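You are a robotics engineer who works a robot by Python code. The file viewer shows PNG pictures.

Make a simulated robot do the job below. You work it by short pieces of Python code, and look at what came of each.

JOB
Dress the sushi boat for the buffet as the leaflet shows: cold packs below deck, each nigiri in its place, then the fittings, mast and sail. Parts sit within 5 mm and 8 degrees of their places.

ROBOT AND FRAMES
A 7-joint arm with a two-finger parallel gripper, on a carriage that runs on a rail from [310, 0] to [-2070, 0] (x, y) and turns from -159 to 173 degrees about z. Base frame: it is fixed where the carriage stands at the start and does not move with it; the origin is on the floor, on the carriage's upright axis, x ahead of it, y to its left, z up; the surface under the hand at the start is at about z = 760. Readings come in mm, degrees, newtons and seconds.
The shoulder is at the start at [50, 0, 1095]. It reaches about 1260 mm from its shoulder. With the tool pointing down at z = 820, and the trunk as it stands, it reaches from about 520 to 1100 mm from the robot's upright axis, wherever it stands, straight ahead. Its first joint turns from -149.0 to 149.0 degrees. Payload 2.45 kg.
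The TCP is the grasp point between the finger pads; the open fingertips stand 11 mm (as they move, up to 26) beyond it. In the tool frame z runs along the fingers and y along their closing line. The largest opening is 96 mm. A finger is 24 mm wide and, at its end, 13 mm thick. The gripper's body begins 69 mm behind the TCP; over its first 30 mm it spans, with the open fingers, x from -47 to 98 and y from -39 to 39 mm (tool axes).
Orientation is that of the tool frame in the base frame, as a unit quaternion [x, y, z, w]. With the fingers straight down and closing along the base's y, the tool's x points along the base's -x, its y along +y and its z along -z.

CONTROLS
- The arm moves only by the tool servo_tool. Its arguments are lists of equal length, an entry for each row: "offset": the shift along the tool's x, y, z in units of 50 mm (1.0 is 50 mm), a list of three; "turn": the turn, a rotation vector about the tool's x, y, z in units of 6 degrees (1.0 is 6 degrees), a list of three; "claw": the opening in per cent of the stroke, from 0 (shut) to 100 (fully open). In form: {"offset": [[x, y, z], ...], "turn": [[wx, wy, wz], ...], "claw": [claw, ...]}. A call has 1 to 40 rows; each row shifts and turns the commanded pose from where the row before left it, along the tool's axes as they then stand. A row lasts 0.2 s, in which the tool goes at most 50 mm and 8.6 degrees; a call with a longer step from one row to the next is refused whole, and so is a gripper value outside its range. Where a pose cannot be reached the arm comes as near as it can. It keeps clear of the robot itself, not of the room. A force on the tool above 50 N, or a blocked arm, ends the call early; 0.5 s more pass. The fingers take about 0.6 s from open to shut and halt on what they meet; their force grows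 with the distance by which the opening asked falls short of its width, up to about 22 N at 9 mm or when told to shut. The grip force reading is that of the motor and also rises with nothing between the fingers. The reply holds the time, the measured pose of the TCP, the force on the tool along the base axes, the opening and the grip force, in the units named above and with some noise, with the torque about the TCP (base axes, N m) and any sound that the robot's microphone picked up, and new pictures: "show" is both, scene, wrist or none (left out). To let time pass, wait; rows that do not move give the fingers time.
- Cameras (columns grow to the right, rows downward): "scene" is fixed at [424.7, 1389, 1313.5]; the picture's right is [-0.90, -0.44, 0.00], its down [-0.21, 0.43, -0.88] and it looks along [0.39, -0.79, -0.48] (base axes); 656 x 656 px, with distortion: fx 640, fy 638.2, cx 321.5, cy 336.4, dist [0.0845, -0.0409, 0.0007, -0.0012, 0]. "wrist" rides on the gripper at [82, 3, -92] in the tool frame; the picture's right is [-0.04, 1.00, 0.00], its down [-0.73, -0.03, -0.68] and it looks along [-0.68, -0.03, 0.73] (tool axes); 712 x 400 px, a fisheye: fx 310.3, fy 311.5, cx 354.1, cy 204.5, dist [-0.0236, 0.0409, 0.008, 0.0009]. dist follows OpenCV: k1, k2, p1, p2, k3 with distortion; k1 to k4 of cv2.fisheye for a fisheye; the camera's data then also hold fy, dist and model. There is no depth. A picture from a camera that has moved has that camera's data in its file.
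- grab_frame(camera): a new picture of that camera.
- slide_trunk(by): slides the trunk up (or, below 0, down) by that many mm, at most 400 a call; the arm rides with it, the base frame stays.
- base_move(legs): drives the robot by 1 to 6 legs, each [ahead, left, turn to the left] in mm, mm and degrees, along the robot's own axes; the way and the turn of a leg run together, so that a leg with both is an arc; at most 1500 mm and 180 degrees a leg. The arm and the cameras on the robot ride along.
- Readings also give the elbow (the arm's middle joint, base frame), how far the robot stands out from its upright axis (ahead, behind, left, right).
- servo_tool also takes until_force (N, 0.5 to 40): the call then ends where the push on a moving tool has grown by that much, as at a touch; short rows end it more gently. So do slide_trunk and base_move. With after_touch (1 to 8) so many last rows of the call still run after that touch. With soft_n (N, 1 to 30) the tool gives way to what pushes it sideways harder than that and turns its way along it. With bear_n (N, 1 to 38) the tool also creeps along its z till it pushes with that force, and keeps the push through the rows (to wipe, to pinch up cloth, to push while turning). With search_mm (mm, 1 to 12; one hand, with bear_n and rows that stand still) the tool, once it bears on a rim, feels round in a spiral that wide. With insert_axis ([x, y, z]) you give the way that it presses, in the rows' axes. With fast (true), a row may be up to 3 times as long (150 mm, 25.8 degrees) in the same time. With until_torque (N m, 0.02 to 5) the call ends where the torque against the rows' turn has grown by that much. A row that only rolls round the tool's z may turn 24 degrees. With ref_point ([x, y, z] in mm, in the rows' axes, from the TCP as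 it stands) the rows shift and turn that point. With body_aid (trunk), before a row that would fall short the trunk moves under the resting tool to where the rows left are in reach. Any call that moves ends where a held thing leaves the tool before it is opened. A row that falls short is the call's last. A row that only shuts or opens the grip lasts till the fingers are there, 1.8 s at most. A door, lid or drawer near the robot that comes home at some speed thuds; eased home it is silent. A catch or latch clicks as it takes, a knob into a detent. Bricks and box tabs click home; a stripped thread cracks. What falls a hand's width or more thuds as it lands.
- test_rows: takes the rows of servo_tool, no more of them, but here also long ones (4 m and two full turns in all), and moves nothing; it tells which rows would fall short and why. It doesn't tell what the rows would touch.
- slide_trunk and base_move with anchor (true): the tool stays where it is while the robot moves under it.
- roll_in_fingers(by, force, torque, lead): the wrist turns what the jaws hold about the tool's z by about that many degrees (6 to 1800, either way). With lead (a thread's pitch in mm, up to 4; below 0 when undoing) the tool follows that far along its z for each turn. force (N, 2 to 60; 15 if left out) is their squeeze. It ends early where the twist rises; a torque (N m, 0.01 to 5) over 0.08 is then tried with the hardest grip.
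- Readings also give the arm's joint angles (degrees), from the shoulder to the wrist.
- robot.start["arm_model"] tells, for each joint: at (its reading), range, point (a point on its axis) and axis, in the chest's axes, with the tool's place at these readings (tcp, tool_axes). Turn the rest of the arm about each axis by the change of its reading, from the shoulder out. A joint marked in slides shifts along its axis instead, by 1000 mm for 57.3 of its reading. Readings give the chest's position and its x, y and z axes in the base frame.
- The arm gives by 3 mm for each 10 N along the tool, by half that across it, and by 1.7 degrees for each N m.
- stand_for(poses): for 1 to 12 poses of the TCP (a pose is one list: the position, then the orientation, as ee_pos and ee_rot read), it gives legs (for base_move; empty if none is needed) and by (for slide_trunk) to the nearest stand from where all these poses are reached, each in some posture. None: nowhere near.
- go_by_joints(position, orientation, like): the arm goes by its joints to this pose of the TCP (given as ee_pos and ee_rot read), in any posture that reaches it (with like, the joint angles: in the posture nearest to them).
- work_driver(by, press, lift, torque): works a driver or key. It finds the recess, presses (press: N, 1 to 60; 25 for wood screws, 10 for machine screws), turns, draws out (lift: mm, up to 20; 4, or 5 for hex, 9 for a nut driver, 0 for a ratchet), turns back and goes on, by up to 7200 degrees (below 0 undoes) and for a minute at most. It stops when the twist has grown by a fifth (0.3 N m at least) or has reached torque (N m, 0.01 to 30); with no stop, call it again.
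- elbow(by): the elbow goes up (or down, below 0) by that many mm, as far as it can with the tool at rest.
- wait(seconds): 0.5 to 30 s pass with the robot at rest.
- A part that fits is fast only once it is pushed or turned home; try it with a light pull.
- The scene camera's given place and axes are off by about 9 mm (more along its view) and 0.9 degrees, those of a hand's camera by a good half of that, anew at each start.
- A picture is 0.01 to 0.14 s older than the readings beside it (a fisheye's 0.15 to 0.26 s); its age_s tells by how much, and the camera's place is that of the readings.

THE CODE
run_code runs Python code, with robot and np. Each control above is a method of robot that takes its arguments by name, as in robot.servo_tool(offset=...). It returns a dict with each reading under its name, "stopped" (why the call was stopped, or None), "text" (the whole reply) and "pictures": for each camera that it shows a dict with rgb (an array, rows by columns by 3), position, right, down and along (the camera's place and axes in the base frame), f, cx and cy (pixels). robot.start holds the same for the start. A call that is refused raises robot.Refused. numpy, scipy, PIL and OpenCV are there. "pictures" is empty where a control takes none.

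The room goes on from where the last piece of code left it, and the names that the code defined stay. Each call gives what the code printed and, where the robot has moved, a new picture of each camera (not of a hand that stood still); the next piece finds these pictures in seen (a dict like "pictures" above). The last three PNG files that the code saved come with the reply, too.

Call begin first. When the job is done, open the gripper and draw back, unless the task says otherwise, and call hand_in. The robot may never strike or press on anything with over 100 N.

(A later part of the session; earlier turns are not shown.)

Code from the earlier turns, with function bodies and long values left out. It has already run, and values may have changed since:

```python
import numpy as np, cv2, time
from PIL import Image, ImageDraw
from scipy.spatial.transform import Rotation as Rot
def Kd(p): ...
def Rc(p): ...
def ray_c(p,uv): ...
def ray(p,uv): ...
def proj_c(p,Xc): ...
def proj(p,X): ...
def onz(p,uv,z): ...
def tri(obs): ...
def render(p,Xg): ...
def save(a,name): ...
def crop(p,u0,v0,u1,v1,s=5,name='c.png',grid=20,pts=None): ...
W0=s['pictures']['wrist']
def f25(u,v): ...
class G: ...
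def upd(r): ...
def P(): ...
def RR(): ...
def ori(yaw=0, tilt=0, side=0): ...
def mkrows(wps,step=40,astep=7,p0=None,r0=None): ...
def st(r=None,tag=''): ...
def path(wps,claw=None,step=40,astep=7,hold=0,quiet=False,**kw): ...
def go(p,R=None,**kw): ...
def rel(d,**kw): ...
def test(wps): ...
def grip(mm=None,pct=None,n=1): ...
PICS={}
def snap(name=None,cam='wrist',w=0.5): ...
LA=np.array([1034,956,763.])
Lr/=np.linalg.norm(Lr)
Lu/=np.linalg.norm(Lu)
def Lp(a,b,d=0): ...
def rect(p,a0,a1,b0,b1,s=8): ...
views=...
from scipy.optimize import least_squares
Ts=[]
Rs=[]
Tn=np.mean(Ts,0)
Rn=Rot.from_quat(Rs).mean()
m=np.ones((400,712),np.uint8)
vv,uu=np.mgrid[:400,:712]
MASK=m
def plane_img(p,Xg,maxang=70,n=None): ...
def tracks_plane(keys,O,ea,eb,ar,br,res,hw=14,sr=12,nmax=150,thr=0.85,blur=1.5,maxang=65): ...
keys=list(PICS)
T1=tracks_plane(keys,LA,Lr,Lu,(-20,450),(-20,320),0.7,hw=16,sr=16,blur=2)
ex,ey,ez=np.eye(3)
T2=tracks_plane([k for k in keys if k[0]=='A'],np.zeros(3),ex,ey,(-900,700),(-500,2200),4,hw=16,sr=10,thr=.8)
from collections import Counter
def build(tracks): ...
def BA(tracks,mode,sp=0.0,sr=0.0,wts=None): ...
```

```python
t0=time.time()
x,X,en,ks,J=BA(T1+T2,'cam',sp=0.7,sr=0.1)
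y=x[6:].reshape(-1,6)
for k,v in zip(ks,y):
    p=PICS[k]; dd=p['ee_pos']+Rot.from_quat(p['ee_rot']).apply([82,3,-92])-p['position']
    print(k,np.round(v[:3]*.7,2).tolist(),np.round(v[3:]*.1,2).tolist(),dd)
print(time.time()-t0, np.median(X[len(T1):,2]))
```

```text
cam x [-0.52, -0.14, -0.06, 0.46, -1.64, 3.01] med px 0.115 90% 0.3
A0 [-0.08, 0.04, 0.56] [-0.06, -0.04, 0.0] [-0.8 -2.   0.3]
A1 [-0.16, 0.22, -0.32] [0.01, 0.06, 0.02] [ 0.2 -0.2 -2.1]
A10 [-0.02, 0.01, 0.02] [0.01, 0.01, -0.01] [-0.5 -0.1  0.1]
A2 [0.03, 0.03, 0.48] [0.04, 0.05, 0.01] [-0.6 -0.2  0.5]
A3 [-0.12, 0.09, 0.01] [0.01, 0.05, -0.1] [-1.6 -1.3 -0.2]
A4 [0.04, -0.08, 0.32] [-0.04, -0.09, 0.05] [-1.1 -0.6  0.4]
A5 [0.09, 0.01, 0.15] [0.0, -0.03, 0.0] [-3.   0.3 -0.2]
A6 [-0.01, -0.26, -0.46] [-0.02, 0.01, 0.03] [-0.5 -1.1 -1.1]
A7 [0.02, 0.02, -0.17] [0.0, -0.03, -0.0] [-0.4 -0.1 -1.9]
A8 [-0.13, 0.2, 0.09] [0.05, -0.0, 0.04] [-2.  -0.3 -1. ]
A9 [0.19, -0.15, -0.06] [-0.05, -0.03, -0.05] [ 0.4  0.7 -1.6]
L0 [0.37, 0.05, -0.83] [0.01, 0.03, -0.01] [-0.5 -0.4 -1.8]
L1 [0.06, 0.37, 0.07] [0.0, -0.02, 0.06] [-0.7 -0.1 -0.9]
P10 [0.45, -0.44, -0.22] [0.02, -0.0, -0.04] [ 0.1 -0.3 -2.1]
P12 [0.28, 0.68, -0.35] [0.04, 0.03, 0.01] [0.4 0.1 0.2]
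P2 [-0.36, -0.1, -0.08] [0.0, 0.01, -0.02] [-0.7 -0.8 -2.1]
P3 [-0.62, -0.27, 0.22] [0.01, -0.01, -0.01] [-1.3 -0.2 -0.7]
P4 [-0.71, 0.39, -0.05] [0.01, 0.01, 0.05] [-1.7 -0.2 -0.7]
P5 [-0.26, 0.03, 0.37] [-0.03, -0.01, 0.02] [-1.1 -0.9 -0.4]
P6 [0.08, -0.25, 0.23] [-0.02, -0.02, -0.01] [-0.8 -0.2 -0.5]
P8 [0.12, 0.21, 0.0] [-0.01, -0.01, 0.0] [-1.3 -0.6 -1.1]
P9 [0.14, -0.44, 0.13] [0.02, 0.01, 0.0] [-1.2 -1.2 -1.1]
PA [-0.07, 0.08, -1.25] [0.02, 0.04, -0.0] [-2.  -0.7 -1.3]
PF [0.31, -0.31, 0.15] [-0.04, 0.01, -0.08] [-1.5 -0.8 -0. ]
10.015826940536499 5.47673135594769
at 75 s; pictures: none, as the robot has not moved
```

```python
G.cal=x[:6].copy()
src3=r'''
def fix(p):
    if 'raw' not in p: p['raw']=(np.array(p['position']),Rc(p))
    c,q=p['raw']; p['position']=c+q@G.cal[3:6]; q2=q@Rot.from_rotvec(np.radians(G.cal[:3])).as_matrix()
    p['right'],p['down'],p['along']=q2.T
    return p
def snap(name=None,cam='wrist',w=0.5):
    if w: upd(robot.wait(seconds=w))
    r=robot.grab_frame(camera=cam); p=dict(r['pictures'][cam])
    p['ee_pos']=P(); p['ee_rot']=np.array(G.last['ee_rot']); p['w']=G.last['grip_width']
    if cam=='wrist': fix(p)
    if name: PICS[name]=p
    return p
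def ortho(p,x0,x1,y0,y1,z,s=4,grid=10,pts=None,lines=None,gain=1.0,label=None):
    # picture: up = +x, right = -y
    if isinstance(p,str): label=label or p; p=PICS[p]
    yy,xx=np.meshgrid(y1-(np.arange(int((y1-y0)*s))+.5)/s,x1-(np.arange(int((x1-x0)*s))+.5)/s)
    a=render(p,np.stack([xx,yy,np.full_like(xx,z)],-1))
    if gain!=1: a=(255*(a/255.)**(1/gain)).astype(np.uint8)
    im=Image.fromarray(a); d=ImageDraw.Draw(im)
    if grid:
        for y in np.arange(np.ceil(y0/grid)*grid,y1,grid):
            u=(y1-y)*s; d.line([u,0,u,6],fill=(0,255,0)); 
            if grid*s>=28 or (y/grid)%2==0: d.text((u-8,7),'%d'%y,fill=(0,255,0))
        for x in np.arange(np.ceil(x0/grid)*grid,x1,grid):
            v=(x1-x)*s; d.line([0,v,6,v],fill=(0,255,0)); d.text((8,v-5),'%d'%x,fill=(0,255,0))
    for q in (pts if pts is not None else []):
        u=(y1-q[1])*s-.5;v=(x1-q[0])*s-.5; d.line([u-4,v,u+4,v],fill=(0,255,255)); d.line([u,v-4,u,v+4],fill=(0,255,255))
    for L in (lines if lines is not None else []):
        d.line([((y1-q[1])*s-.5,(x1-q[0])*s-.5) for q in L],fill=(0,255,255))
    if label: d.text((im.width-60,im.height-12),label,fill=(255,255,0))
    return np.array(im)
def sheet(ims,name,cols=2):
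    ims=[np.array(i) for i in ims]
    h=max(i.shape[0] for i in ims); w=max(i.shape[1] for i in ims); rows=-(-len(ims)//cols)
    a=np.zeros((rows*(h+3),cols*(w+3),3),np.uint8)
    for n,i in enumerate(ims):
        r,c=divmod(n,cols); a[r*(h+3):r*(h+3)+i.shape[0],c*(w+3):c*(w+3)+i.shape[1]]=i
    save(a,name)
def around(k,X,hw=25,s=8,mark=True,gain=1.0):
    p=PICS[k] if isinstance(k,str) else k
    uv=proj(p,X); u,v=np.round(uv.mean(0)).astype(int)
    rgb=p['rgb'] if gain==1 else (255*(p['rgb']/255.)**(1/gain)).astype(np.uint8)
    im=crop(rgb,u-hw,v-hw,u+hw,v+hw,s,None,10,uv if mark else None)
    if isinstance(k,str): ImageDraw.Draw(im).text((im.width-50,im.height-12),k,fill=(255,255,0))
    return im
def T(*obs): 
    X,e=tri([(PICS[k],uv) for k,uv in obs]); print(np.round(X,1),np.round(e,1)); return X
'''
open('h3.py','w').write(src3); exec(src3)
for p in PICS.values(): fix(p)
W0=fix(dict(W0)); PICS['W0']=W0
sheet([ortho(k,630,850,90,750,826,2.6,20) for k in ('W0','A8','A10')],'a.png',1)
```

```text
at 75 s; pictures: a.png
```

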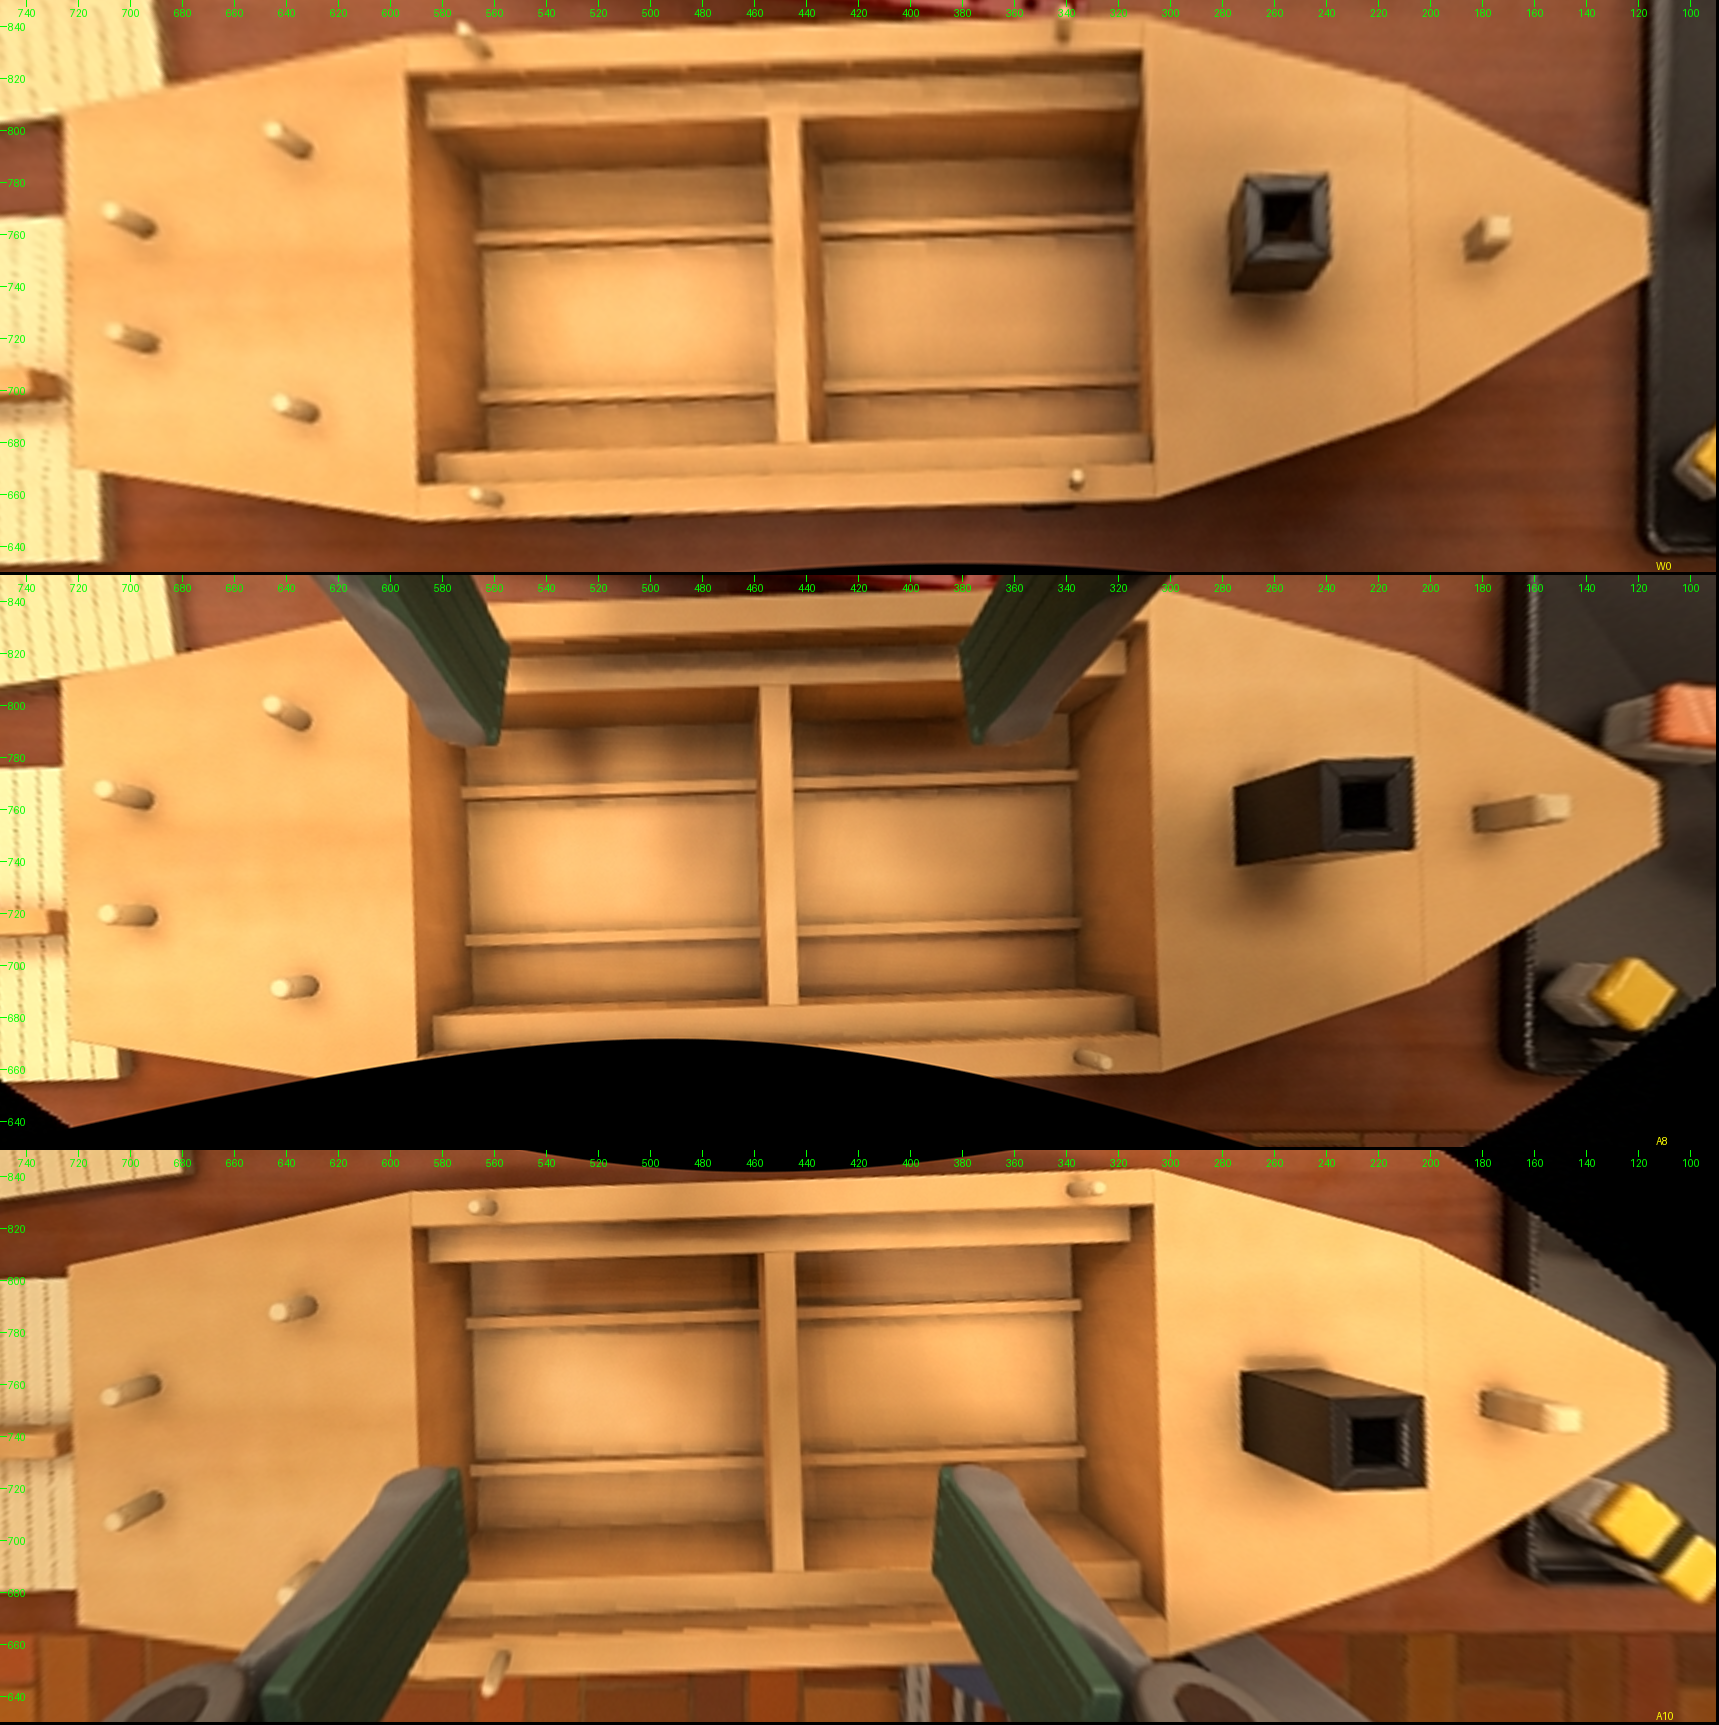

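```python
src4=r'''
from scipy.optimize import least_squares
import scipy.ndimage as ndi
def edges_meas(p,segs,sr,mask,ds=5,thr=4):
    if 'lab' not in p: p['lab']=cv2.GaussianBlur(p['rgb'].astype(np.float32),(0,0),0.6)
    img=p['lab']; out=[]
    for si,(a,b) in enumerate(segs):
        ua=proj(p,[a,b]); L=np.linalg.norm(ua[0]-ua[1]); n=int(np.clip(L/ds,2,25))
        if L<3: continue
        t=(np.arange(n)+.5)/n*.86+.07; X=a+t[:,None]*(b-a)
        uv=proj(p,X); tg=proj(p,X+(b-a)*1e-3)-uv; tg/=np.linalg.norm(tg,axis=1)[:,None]; nr=np.c_[-tg[:,1],tg[:,0]]
        ss=np.arange(-sr-1,sr+1.01,.25)
        for i in range(n):
            u,v=uv[i]
            if not(4<u<img.shape[1]-5 and 4<v<img.shape[0]-5) or (mask is not None and not mask[int(v),int(u)]): continue
            if (X[i]-p['position'])@p['along']<0: continue
            q=uv[i]+ss[None,:,None]*nr[i]+np.array([-1.5,-.5,.5,1.5])[:,None,None]*tg[i]
            pr=cv2.remap(img,q[...,0].astype(np.float32),q[...,1].astype(np.float32),cv2.INTER_CUBIC).mean(0)
            g=np.linalg.norm(pr[4:]-pr[:-4],axis=1); sg=ss[2:-2]
            gw=g*np.exp(-.5*(sg/(sr*1.0))**2)
            pk=[j for j in range(1,len(g)-1) if g[j]>=g[j-1] and g[j]>g[j+1] and g[j]>thr]
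            if not pk: continue
            j=max(pk,key=lambda j:gw[j]); dj=.5*(g[j-1]-g[j+1])/(g[j-1]-2*g[j]+g[j+1])
            out.append((si,t[i],*(uv[i]+nr[i]*(sg[j]+.25*dj)),*nr[i],min(1,g[j]/15)))
    return np.array(out).reshape(-1,7)
def edgefit(model,x0,keys,srs=(5,3,2,1.5),prior=None,vis=None,mask='auto',names=None,verbose=True,ds=5):
    x=np.array(x0,float); x0=x.copy(); ps=[PICS[k] if isinstance(k,str) else k for k in keys]
    for sr in srs:
        segs=np.array(model(x)); ms=[]
        for p in ps:
            m=edges_meas(p,segs,sr,(p.get('mask',MASK) if p['model']=='fisheye' else None) if isinstance(mask,str) else mask,ds)
            if vis is not None and len(m):
                ok=np.array(vis(x,p)); m=m[ok[m[:,0].astype(int)]]
            ms.append(m)
        def f(x,split=False):
            S=np.array(model(x)); R=[]
            for p,m in zip(ps,ms):
                if not len(m): R.append(np.zeros(0)); continue
                s_=S[m[:,0].astype(int)]; X=s_[:,0]+m[:,1:2]*(s_[:,1]-s_[:,0])
                R.append(((proj(p,X)-m[:,2:4])*m[:,4:6]).sum(1)*m[:,6])
            if split: return R
            R.append((x-x0)/(np.array(prior,float) if prior is not None else 50))
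            return np.concatenate(R)
        def loss(z):
            rho=np.array([np.log1p(z),1/(1+z),-1/(1+z)**2]); n=len(x)
            rho[0,-n:]=z[-n:];rho[1,-n:]=1;rho[2,-n:]=0; return rho
        x=least_squares(f,x,loss=loss,f_scale=max(.5,sr/4),max_nfev=30,x_scale='jac').x
    if verbose:
        R=f(x,True); print('fit',dict(zip(names.split(),np.round(x,2).tolist())) if names else np.round(x,2).tolist(),'| res',[(len(r),round(float(np.median(np.abs(r))),2)) for r in R if len(r)])
    return x
def frame(x,y,ang):
    c,s=np.cos(np.radians(ang)),np.sin(np.radians(ang))
    return lambda u,v,z: np.array([x+c*u-s*v,y+s*u+c*v,z])
def loop(pts): return [(pts[i],pts[(i+1)%len(pts)]) for i in range(len(pts))]
def rectsegs(F,a,b,z,u0=0,v0=0): return loop([F(u0+a,v0+b,z),F(u0-a,v0+b,z),F(u0-a,v0-b,z),F(u0+a,v0-b,z)])
def overlay(k,segs,s=3,box=None,margin=15,gain=1.0):
    p=PICS[k] if isinstance(k,str) else k
    Ls=[proj(p,a+np.linspace(0,1,12)[:,None]*(b-a)) for a,b in np.array(segs,float)]
    A=np.vstack(Ls); H,W=p['rgb'].shape[:2]
    if box is None: box=(int(np.clip(A[:,0].min()-margin,0,W-20)),int(np.clip(A[:,1].min()-margin,0,H-20)),int(np.clip(A[:,0].max()+margin,20,W)),int(np.clip(A[:,1].max()+margin,20,H)))
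    rgb=p['rgb'] if gain==1 else (255*(p['rgb']/255.)**(1/gain)).astype(np.uint8)
    im=crop(rgb,*box,s,None,20); d=ImageDraw.Draw(im)
    for L in Ls: d.line([((u-box[0]+.5)*s-.5,(v-box[1]+.5)*s-.5) for u,v in L],fill=(0,255,255))
    if isinstance(k,str): d.text((im.width-50,im.height-12),k,fill=(255,255,0))
    return im
'''
open('h4.py','w').write(src4); exec(src4)
def boat(x):
    F=frame(*x[:3]); z,hw,hl,ow,sl,sw,b1,w1,b2,w2=x[3:13]
    S=rectsegs(F,hw,hl,z)
    S+=loop([F(sw,sl,z),F(ow,hl,z),F(ow,-hl,z),F(w1,-b1,z),F(w2,-b2,z),F(-w2,-b2,z),F(-w1,-b1,z),F(-ow,-hl,z),F(-ow,hl,z),F(-sw,sl,z)])
    return S
keysB=['W0','A4','A5','A6','A7','A8','A9','A10']
xb=edgefit(boat,[747,449.6,1.72,829,78,141,91.5,272,68,243,62,335,12],keysB,names='x y ang z hw hl ow sl sw b1 w1 b2 w2')
sheet([overlay(k,boat(xb),2,(0,0,712,400)) for k in ('A8','A6')],'a.png',1)
```

```text
fit {'x': 746.02, 'y': 448.63, 'ang': 1.71, 'z': 830.62, 'hw': 78.94, 'hl': 140.61, 'ow': 92.37, 'sl': 270.53, 'sw': 68.47, 'b1': 240.72, 'w1': 62.64, 'b2': 330.0, 'w2': 12.75} | res [(247, 0.48), (94, 0.51), (165, 0.41), (142, 0.3), (139, 0.31), (190, 0.68), (146, 0.7), (230, 0.4)]
at 75 s; pictures: a.png
```

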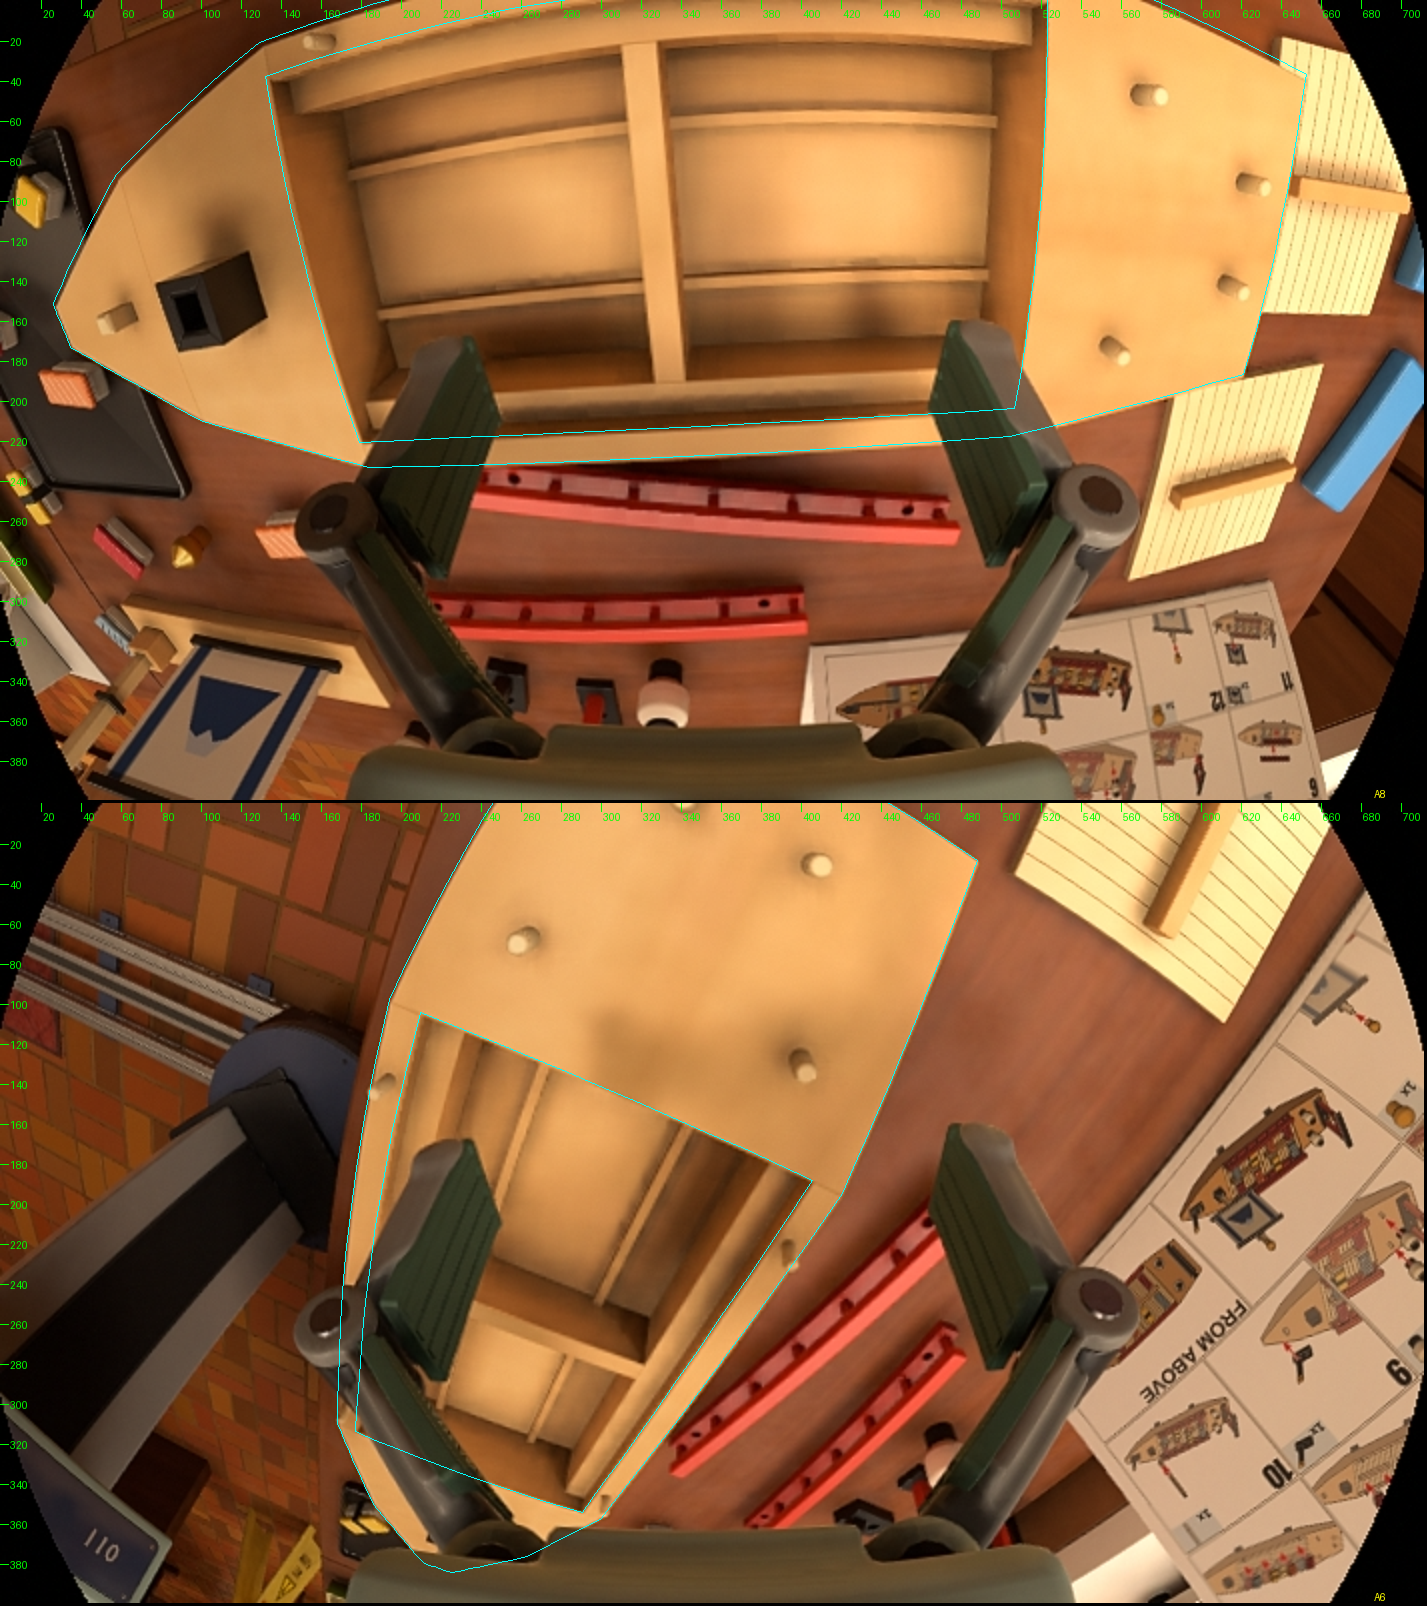

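```python
sheet([ortho(k,620,1020,720,1060,767,2.2,20) for k in ('A0','A1','A2','A3')],'a.png',2)
```

```text
at 75 s; pictures: a.png
```

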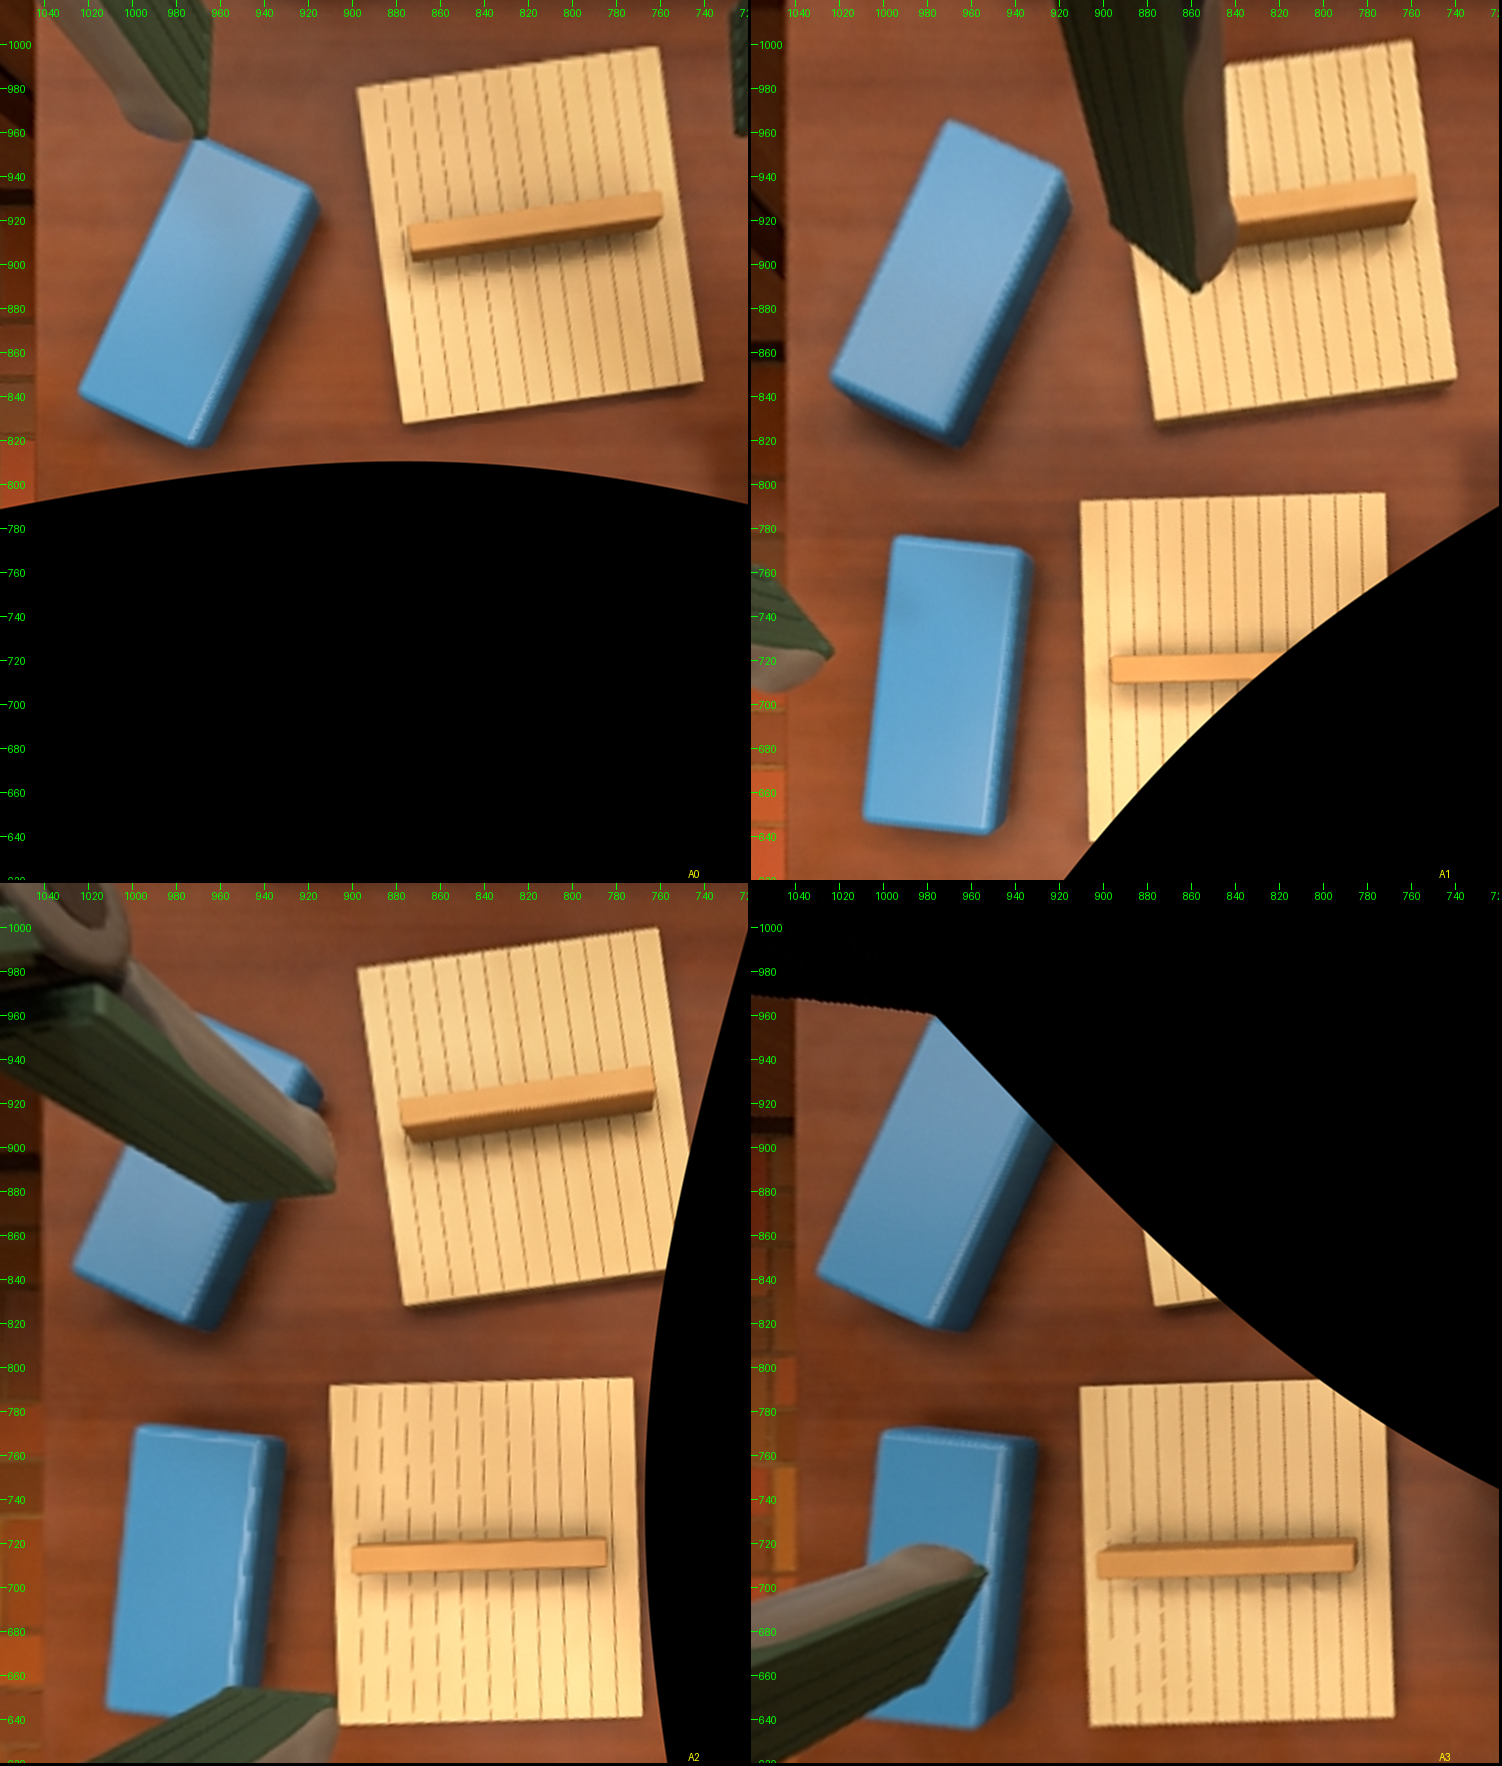

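```python
def plates(x):
    return rectsegs(frame(*x[0:3]),x[6],x[7],x[8])+rectsegs(frame(*x[3:6]),x[6],x[7],x[8])
keysP=['A0','A1','A2','A3','A4','A5','A6','L0','L1']
xp=edgefit(plates,[716.5,839,1.6,914,819.5,7.8,77,69,767],keysP,srs=(3,2,1.5),names='x y a x2 y2 a2 hw hl z')
# joint refinement
def joint(tracks,edgesets,sp=0.45,sr=0.06):
    ks=sorted({k for t in tracks for k,_ in t}|{k for _,_,kk in edgesets for k in kk}); ki={k:i for i,k in enumerate(ks)}; n=len(ks)
    I=np.array([ki[k] for t in tracks for k,_ in t]); J=np.array([j for j,t in enumerate(tracks) for _ in t]); nt=len(tracks)
    rc=np.array([ray_c(PICS[k],uv)[0] for t in tracks for k,uv in t])
    C=np.array([PICS[k]['raw'][0] for k in ks]); Q=Rot.from_matrix([PICS[k]['raw'][1] for k in ks])
    E=[[(ki[k],edges_meas(PICS[k],np.array(mo(x0)),2,MASK)) for k in kk] for mo,x0,kk in edgesets]
    pc=PICS[ks[0]]
    def poses(x):
        c=C+Q.apply(x[3:6]); q=Q*Rot.from_rotvec(np.radians(x[:3]))
        y=x[6:6+6*n].reshape(n,6); return c+y[:,:3]*sp,(Rot.from_rotvec(np.radians(y[:,3:]*sr))*q).as_matrix()
    def f(x):
        c,q=poses(x); r=np.einsum('nij,nj->ni',q[I],rc); o=c[I]
        M=np.eye(3)-r[:,:,None]*r[:,None,:]; w=np.ones(len(I))
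        for _ in range(2):
            A=np.zeros((nt,3,3));b=np.zeros((nt,3)); np.add.at(A,J,M*w[:,None,None]); np.add.at(b,J,np.einsum('nij,nj->ni',M,o)*w[:,None])
            X=np.linalg.solve(A,b[...,None])[...,0]; d=X[J]-o; D=np.linalg.norm(d,axis=1); w=1/D**2
        R=[((d/D[:,None]-r)*310).ravel()/0.3]; o_=6+6*n
        for (mo,x0,kk),ee in zip(edgesets,E):
            S=np.array(mo(x[o_:o_+len(x0)])); o_+=len(x0)
            for i,m in ee:
                if len(m):
                    s_=S[m[:,0].astype(int)]; X=s_[:,0]+m[:,1:2]*(s_[:,1]-s_[:,0])
                    R.append(((proj_c(pc,(X-c[i])@q[i])-m[:,2:4])*m[:,4:6]).sum(1)*m[:,6]/0.7)
        R.append(x[6:6+6*n]); return np.concatenate(R)
    def loss(z):
        rho=np.array([np.log1p(z),1/(1+z),-1/(1+z)**2]); m=6*n
        rho[0,-m:]=z[-m:];rho[1,-m:]=1;rho[2,-m:]=0; return rho
    x0=np.r_[G.cal,np.zeros(6*n),np.concatenate([e[1] for e in edgesets])]
    s_=least_squares(f,x0,loss=loss,f_scale=1.5,max_nfev=25,x_scale='jac'); x=s_.x
    cov=np.linalg.pinv(s_.jac.T@s_.jac); print('cal',np.round(x[:6],2).tolist(),'sd',np.round(np.sqrt(np.diag(cov)[:6]),2).tolist())
    print(np.round(x[6+6*n:],2).tolist()); y=x[6:6+6*n].reshape(n,6); print('pert sd',np.round(y.std(0),2).tolist())
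    return x,ks,poses(x)
t0=time.time()
xj,ks,(cj,qj)=joint(T1+T2,[(boat,xb,keysB),(plates,xp,keysP)]); print(time.time()-t0)
```

```text
fit {'x': 716.42, 'y': 838.8, 'a': 1.64, 'x2': 913.05, 'y2': 818.58, 'a2': 8.01, 'hw': 76.86, 'hl': 68.88, 'z': 768.38} | res [(100, 0.36), (127, 0.59), (177, 0.16), (99, 0.17), (126, 0.48), (117, 0.18), (52, 0.27), (48, 0.29), (71, 0.09)]
cal [-0.55, -0.16, -0.08, 0.19, -2.52, 3.54] sd [0.02, 0.02, 0.02, 0.14, 0.3, 0.31]
[746.37, 448.56, 1.72, 829.8, 78.7, 139.85, 92.12, 270.12, 68.13, 239.8, 62.55, 330.83, 11.98, 715.99, 838.91, 1.62, 913.38, 818.46, 7.95, 77.12, 69.09, 766.98]
pert sd [0.92, 0.92, 1.11, 0.59, 0.82, 0.72]
16.139068841934204
at 75 s; pictures: none, as the robot has not moved
```

```python
G.cal=xj[:6].copy()
for p in PICS.values(): fix(p)
for k,c,q in zip(ks,cj,qj):
    PICS[k]['position']=c; PICS[k]['right'],PICS[k]['down'],PICS[k]['along']=q.T
xb=xj[-22:-9].copy(); xp=xj[-9:].copy(); BF=frame(*xb[:3]); BA_=xb[2]
def inner(x):
    zl,lw,bw,zr,ri,ro=x; F=BF; S=[]
    for sg in(1,-1):
        S+=[(F(sg*lw,-138,zl),F(sg*lw,-8,zl)),(F(sg*lw,8,zl),F(sg*lw,138,zl)),(F(-lw,sg*bw,zl),F(lw,sg*bw,zl))]
        for sv in(1,-1):
            S+=[(F(sg*ri,sv*20,zr),F(sg*ri,sv*130,zr)),(F(sg*ro,sv*20,zr),F(sg*ro,sv*130,zr))]
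    return S
xi=edgefit(inner,[818,66,6,795,33,38],['W0','A5','A6','A7','A8','A9','A10'],srs=(4,3,2,1.5),names='zl lw bw zr ri ro')
sheet([overlay(k,inner(xi),3) for k in ('A8','A9')],'a.png',1)
```

```text
fit {'zl': 817.78, 'lw': 64.01, 'bw': 6.0, 'zr': 788.15, 'ri': 35.89, 'ro': 35.89} | res [(223, 0.11), (245, 0.3), (159, 0.18), (297, 0.28), (322, 0.16), (263, 0.2), (306, 0.19)]
at 75 s; pictures: a.png
```

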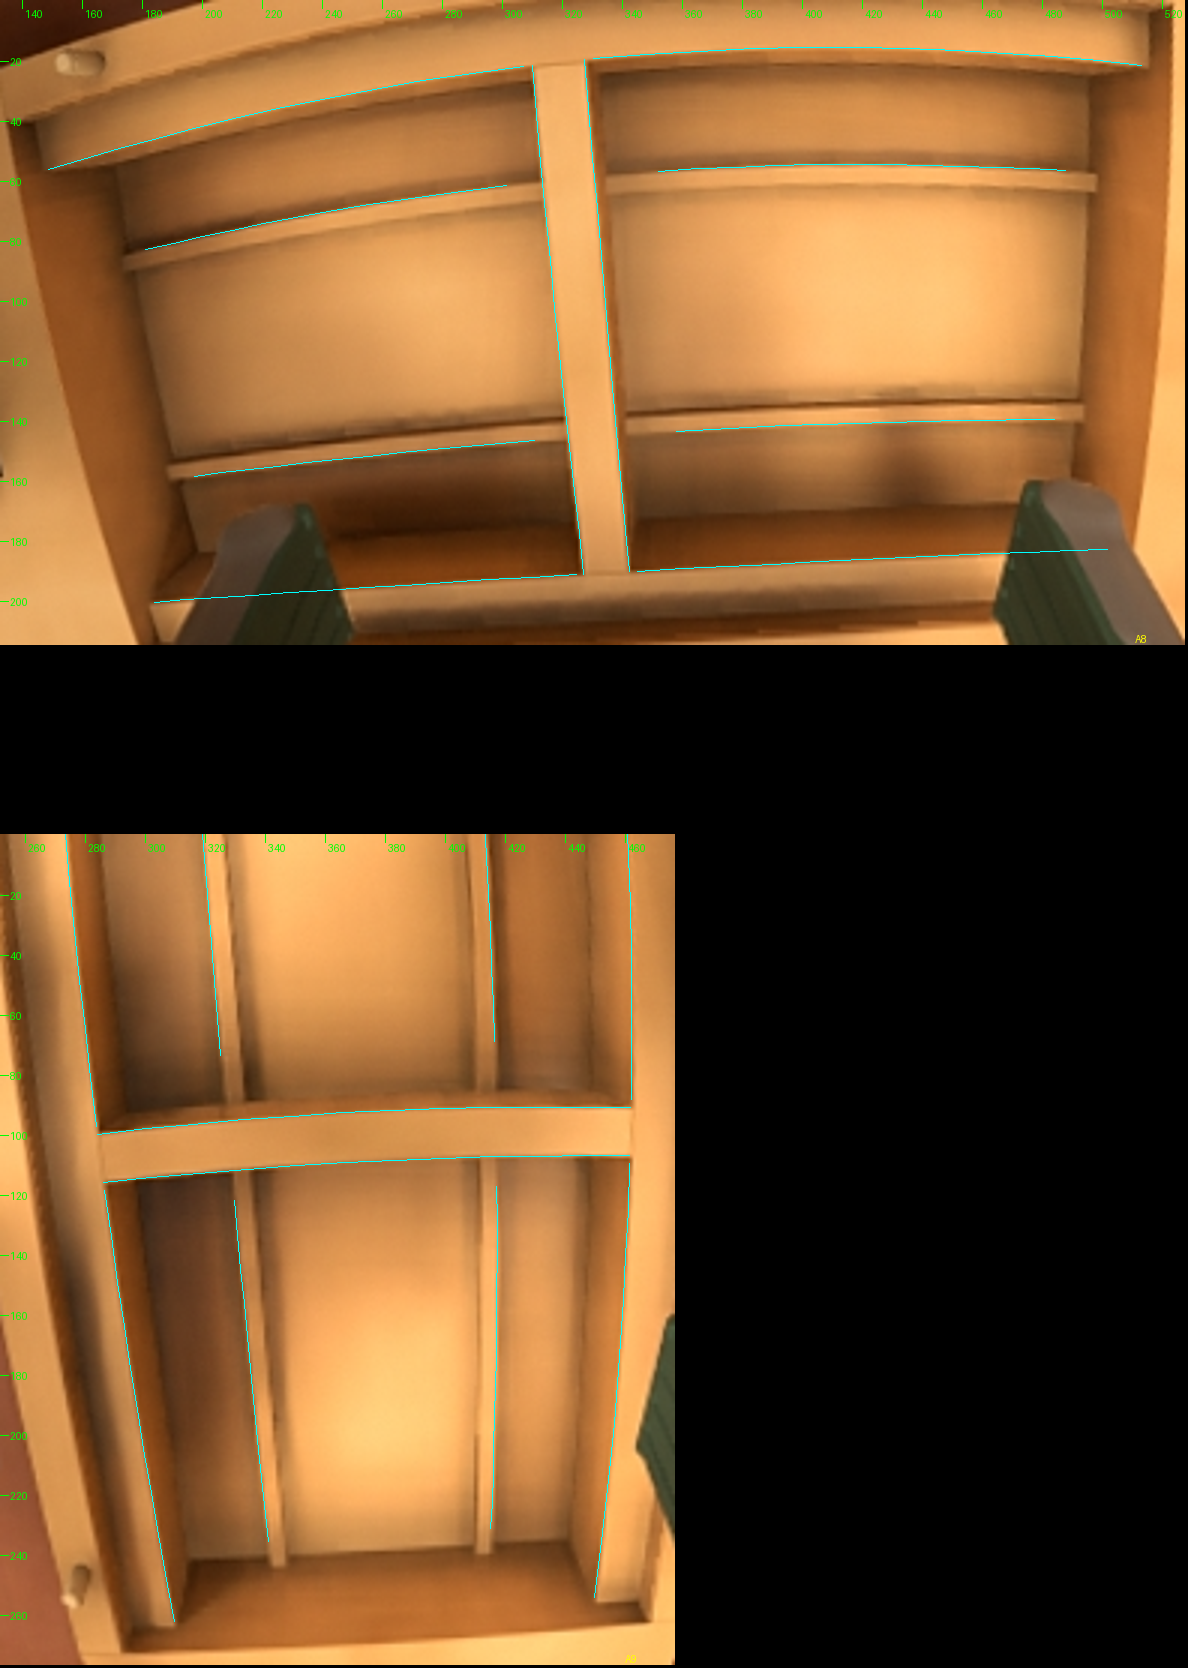

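```python
go([800,620,960],ori(90,0))
go([860,700,960],ori(0,0))
FP={}
for w in (96,80,60,40,25,12,0):
    grip(w); FP[w]=snap()
def toolcam(p):
    q=dict(p); q['position']=Tn*0+G.Tc; q['right'],q['down'],q['along']=G.Rc.T; q.pop('lab',None); return q
Tnom=np.array([82,3,-92.]); print(Tn)
G.Tc=Tn+Rn.apply(G.cal[3:6]); G.Rc=(Rn*Rot.from_rotvec(np.radians(G.cal[:3]))).as_matrix(); print(G.Tc)
def toolx(p,x=12,s=6,y0=-90,y1=90,z0=-75,z1=35):
    yy,zz=np.meshgrid(y0+(np.arange(int((y1-y0)*s))+.5)/s,z1-(np.arange(int((z1-z0)*s))+.5)/s)
    im=Image.fromarray(render(toolcam(p),np.stack([np.full_like(yy,x),yy,zz],-1))); d=ImageDraw.Draw(im)
    for y in range(-90,91,10): d.line([(y-y0)*s,0,(y-y0)*s,im.height],fill=(0,160,0) if y else (0,255,255)); d.text(((y-y0)*s+2,2),str(y),fill=(0,255,0))
    for z in range(-70,61,10): d.line([0,(z1-z)*s,im.width,(z1-z)*s],fill=(0,160,0)); d.text((2,(z1-z)*s+1),str(z),fill=(0,255,0))
    return im
sheet([toolx(FP[w],12,5) for w in (96,80,60,40,25,0)],'a.png',2)
```

```text
pos [799.8, 620.9, 959.8] yaw/side/tilt [89.8  0.   0.2] F [-0.2, -0.5, 0.5] M [0.04, 0.02, -0.01] w 96.0 gf 0.0 stop: None 
 pos [859.6, 700.3, 960.0] yaw/side/tilt [-0.  0. -0.] F [0.1, 0.3, 0.0] M [0.01, -0.02, 0.01] w 96.0 gf 0.1 stop: None 
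grip pos [859.7, 700.2, 960.0] yaw/side/tilt [-0.  0. -0.] F [-0.2, -0.2, -0.2] M [-0.01, 0.03, 0.0] w 96.0 gf 0.1 stop: None 
grip pos [859.7, 700.3, 960.0] yaw/side/tilt [-0.  0. -0.] F [-0.3, -0.8, 0.0] M [-0.01, 0.02, 0.02] w 80.0 gf 0.0 stop: None 
grip pos [859.7, 700.2, 960.0] yaw/side/tilt [-0.  0. -0.] F [-0.3, 0.1, -0.3] M [0.0, 0.03, -0.02] w 60.0 gf 0.1 stop: None 
grip pos [859.7, 700.2, 960.0] yaw/side/tilt [-0.  0. -0.] F [-0.7, -0.1, -0.4] M [0.01, -0.03, -0.02] w 40.0 gf 0.1 stop: None 
grip pos [859.7, 700.3, 960.0] yaw/side/tilt [-0.  0. -0.] F [0.4, -0.2, 1.0] M [-0.02, 0.03, -0.02] w 24.6 gf 0.1 stop: None 
grip pos [859.7, 700.3, 960.0] yaw/side/tilt [-0.  0. -0.] F [-0.3, 0.2, -0.6] M [-0.01, 0.02, 0.03] w 12.1 gf 0.1 stop: None 
grip pos [859.7, 700.3, 960.0] yaw/side/tilt [-0.  0. -0.] F [0.0, 0.2, -0.2] M [0.01, 0.0, -0.02] w 0.0 gf 18.1 stop: None 
[ 81.2   3.3 -92.5]
[ 80.7   3.4 -88.2]
at 89 s; pictures: scene, wrist, a.png
```

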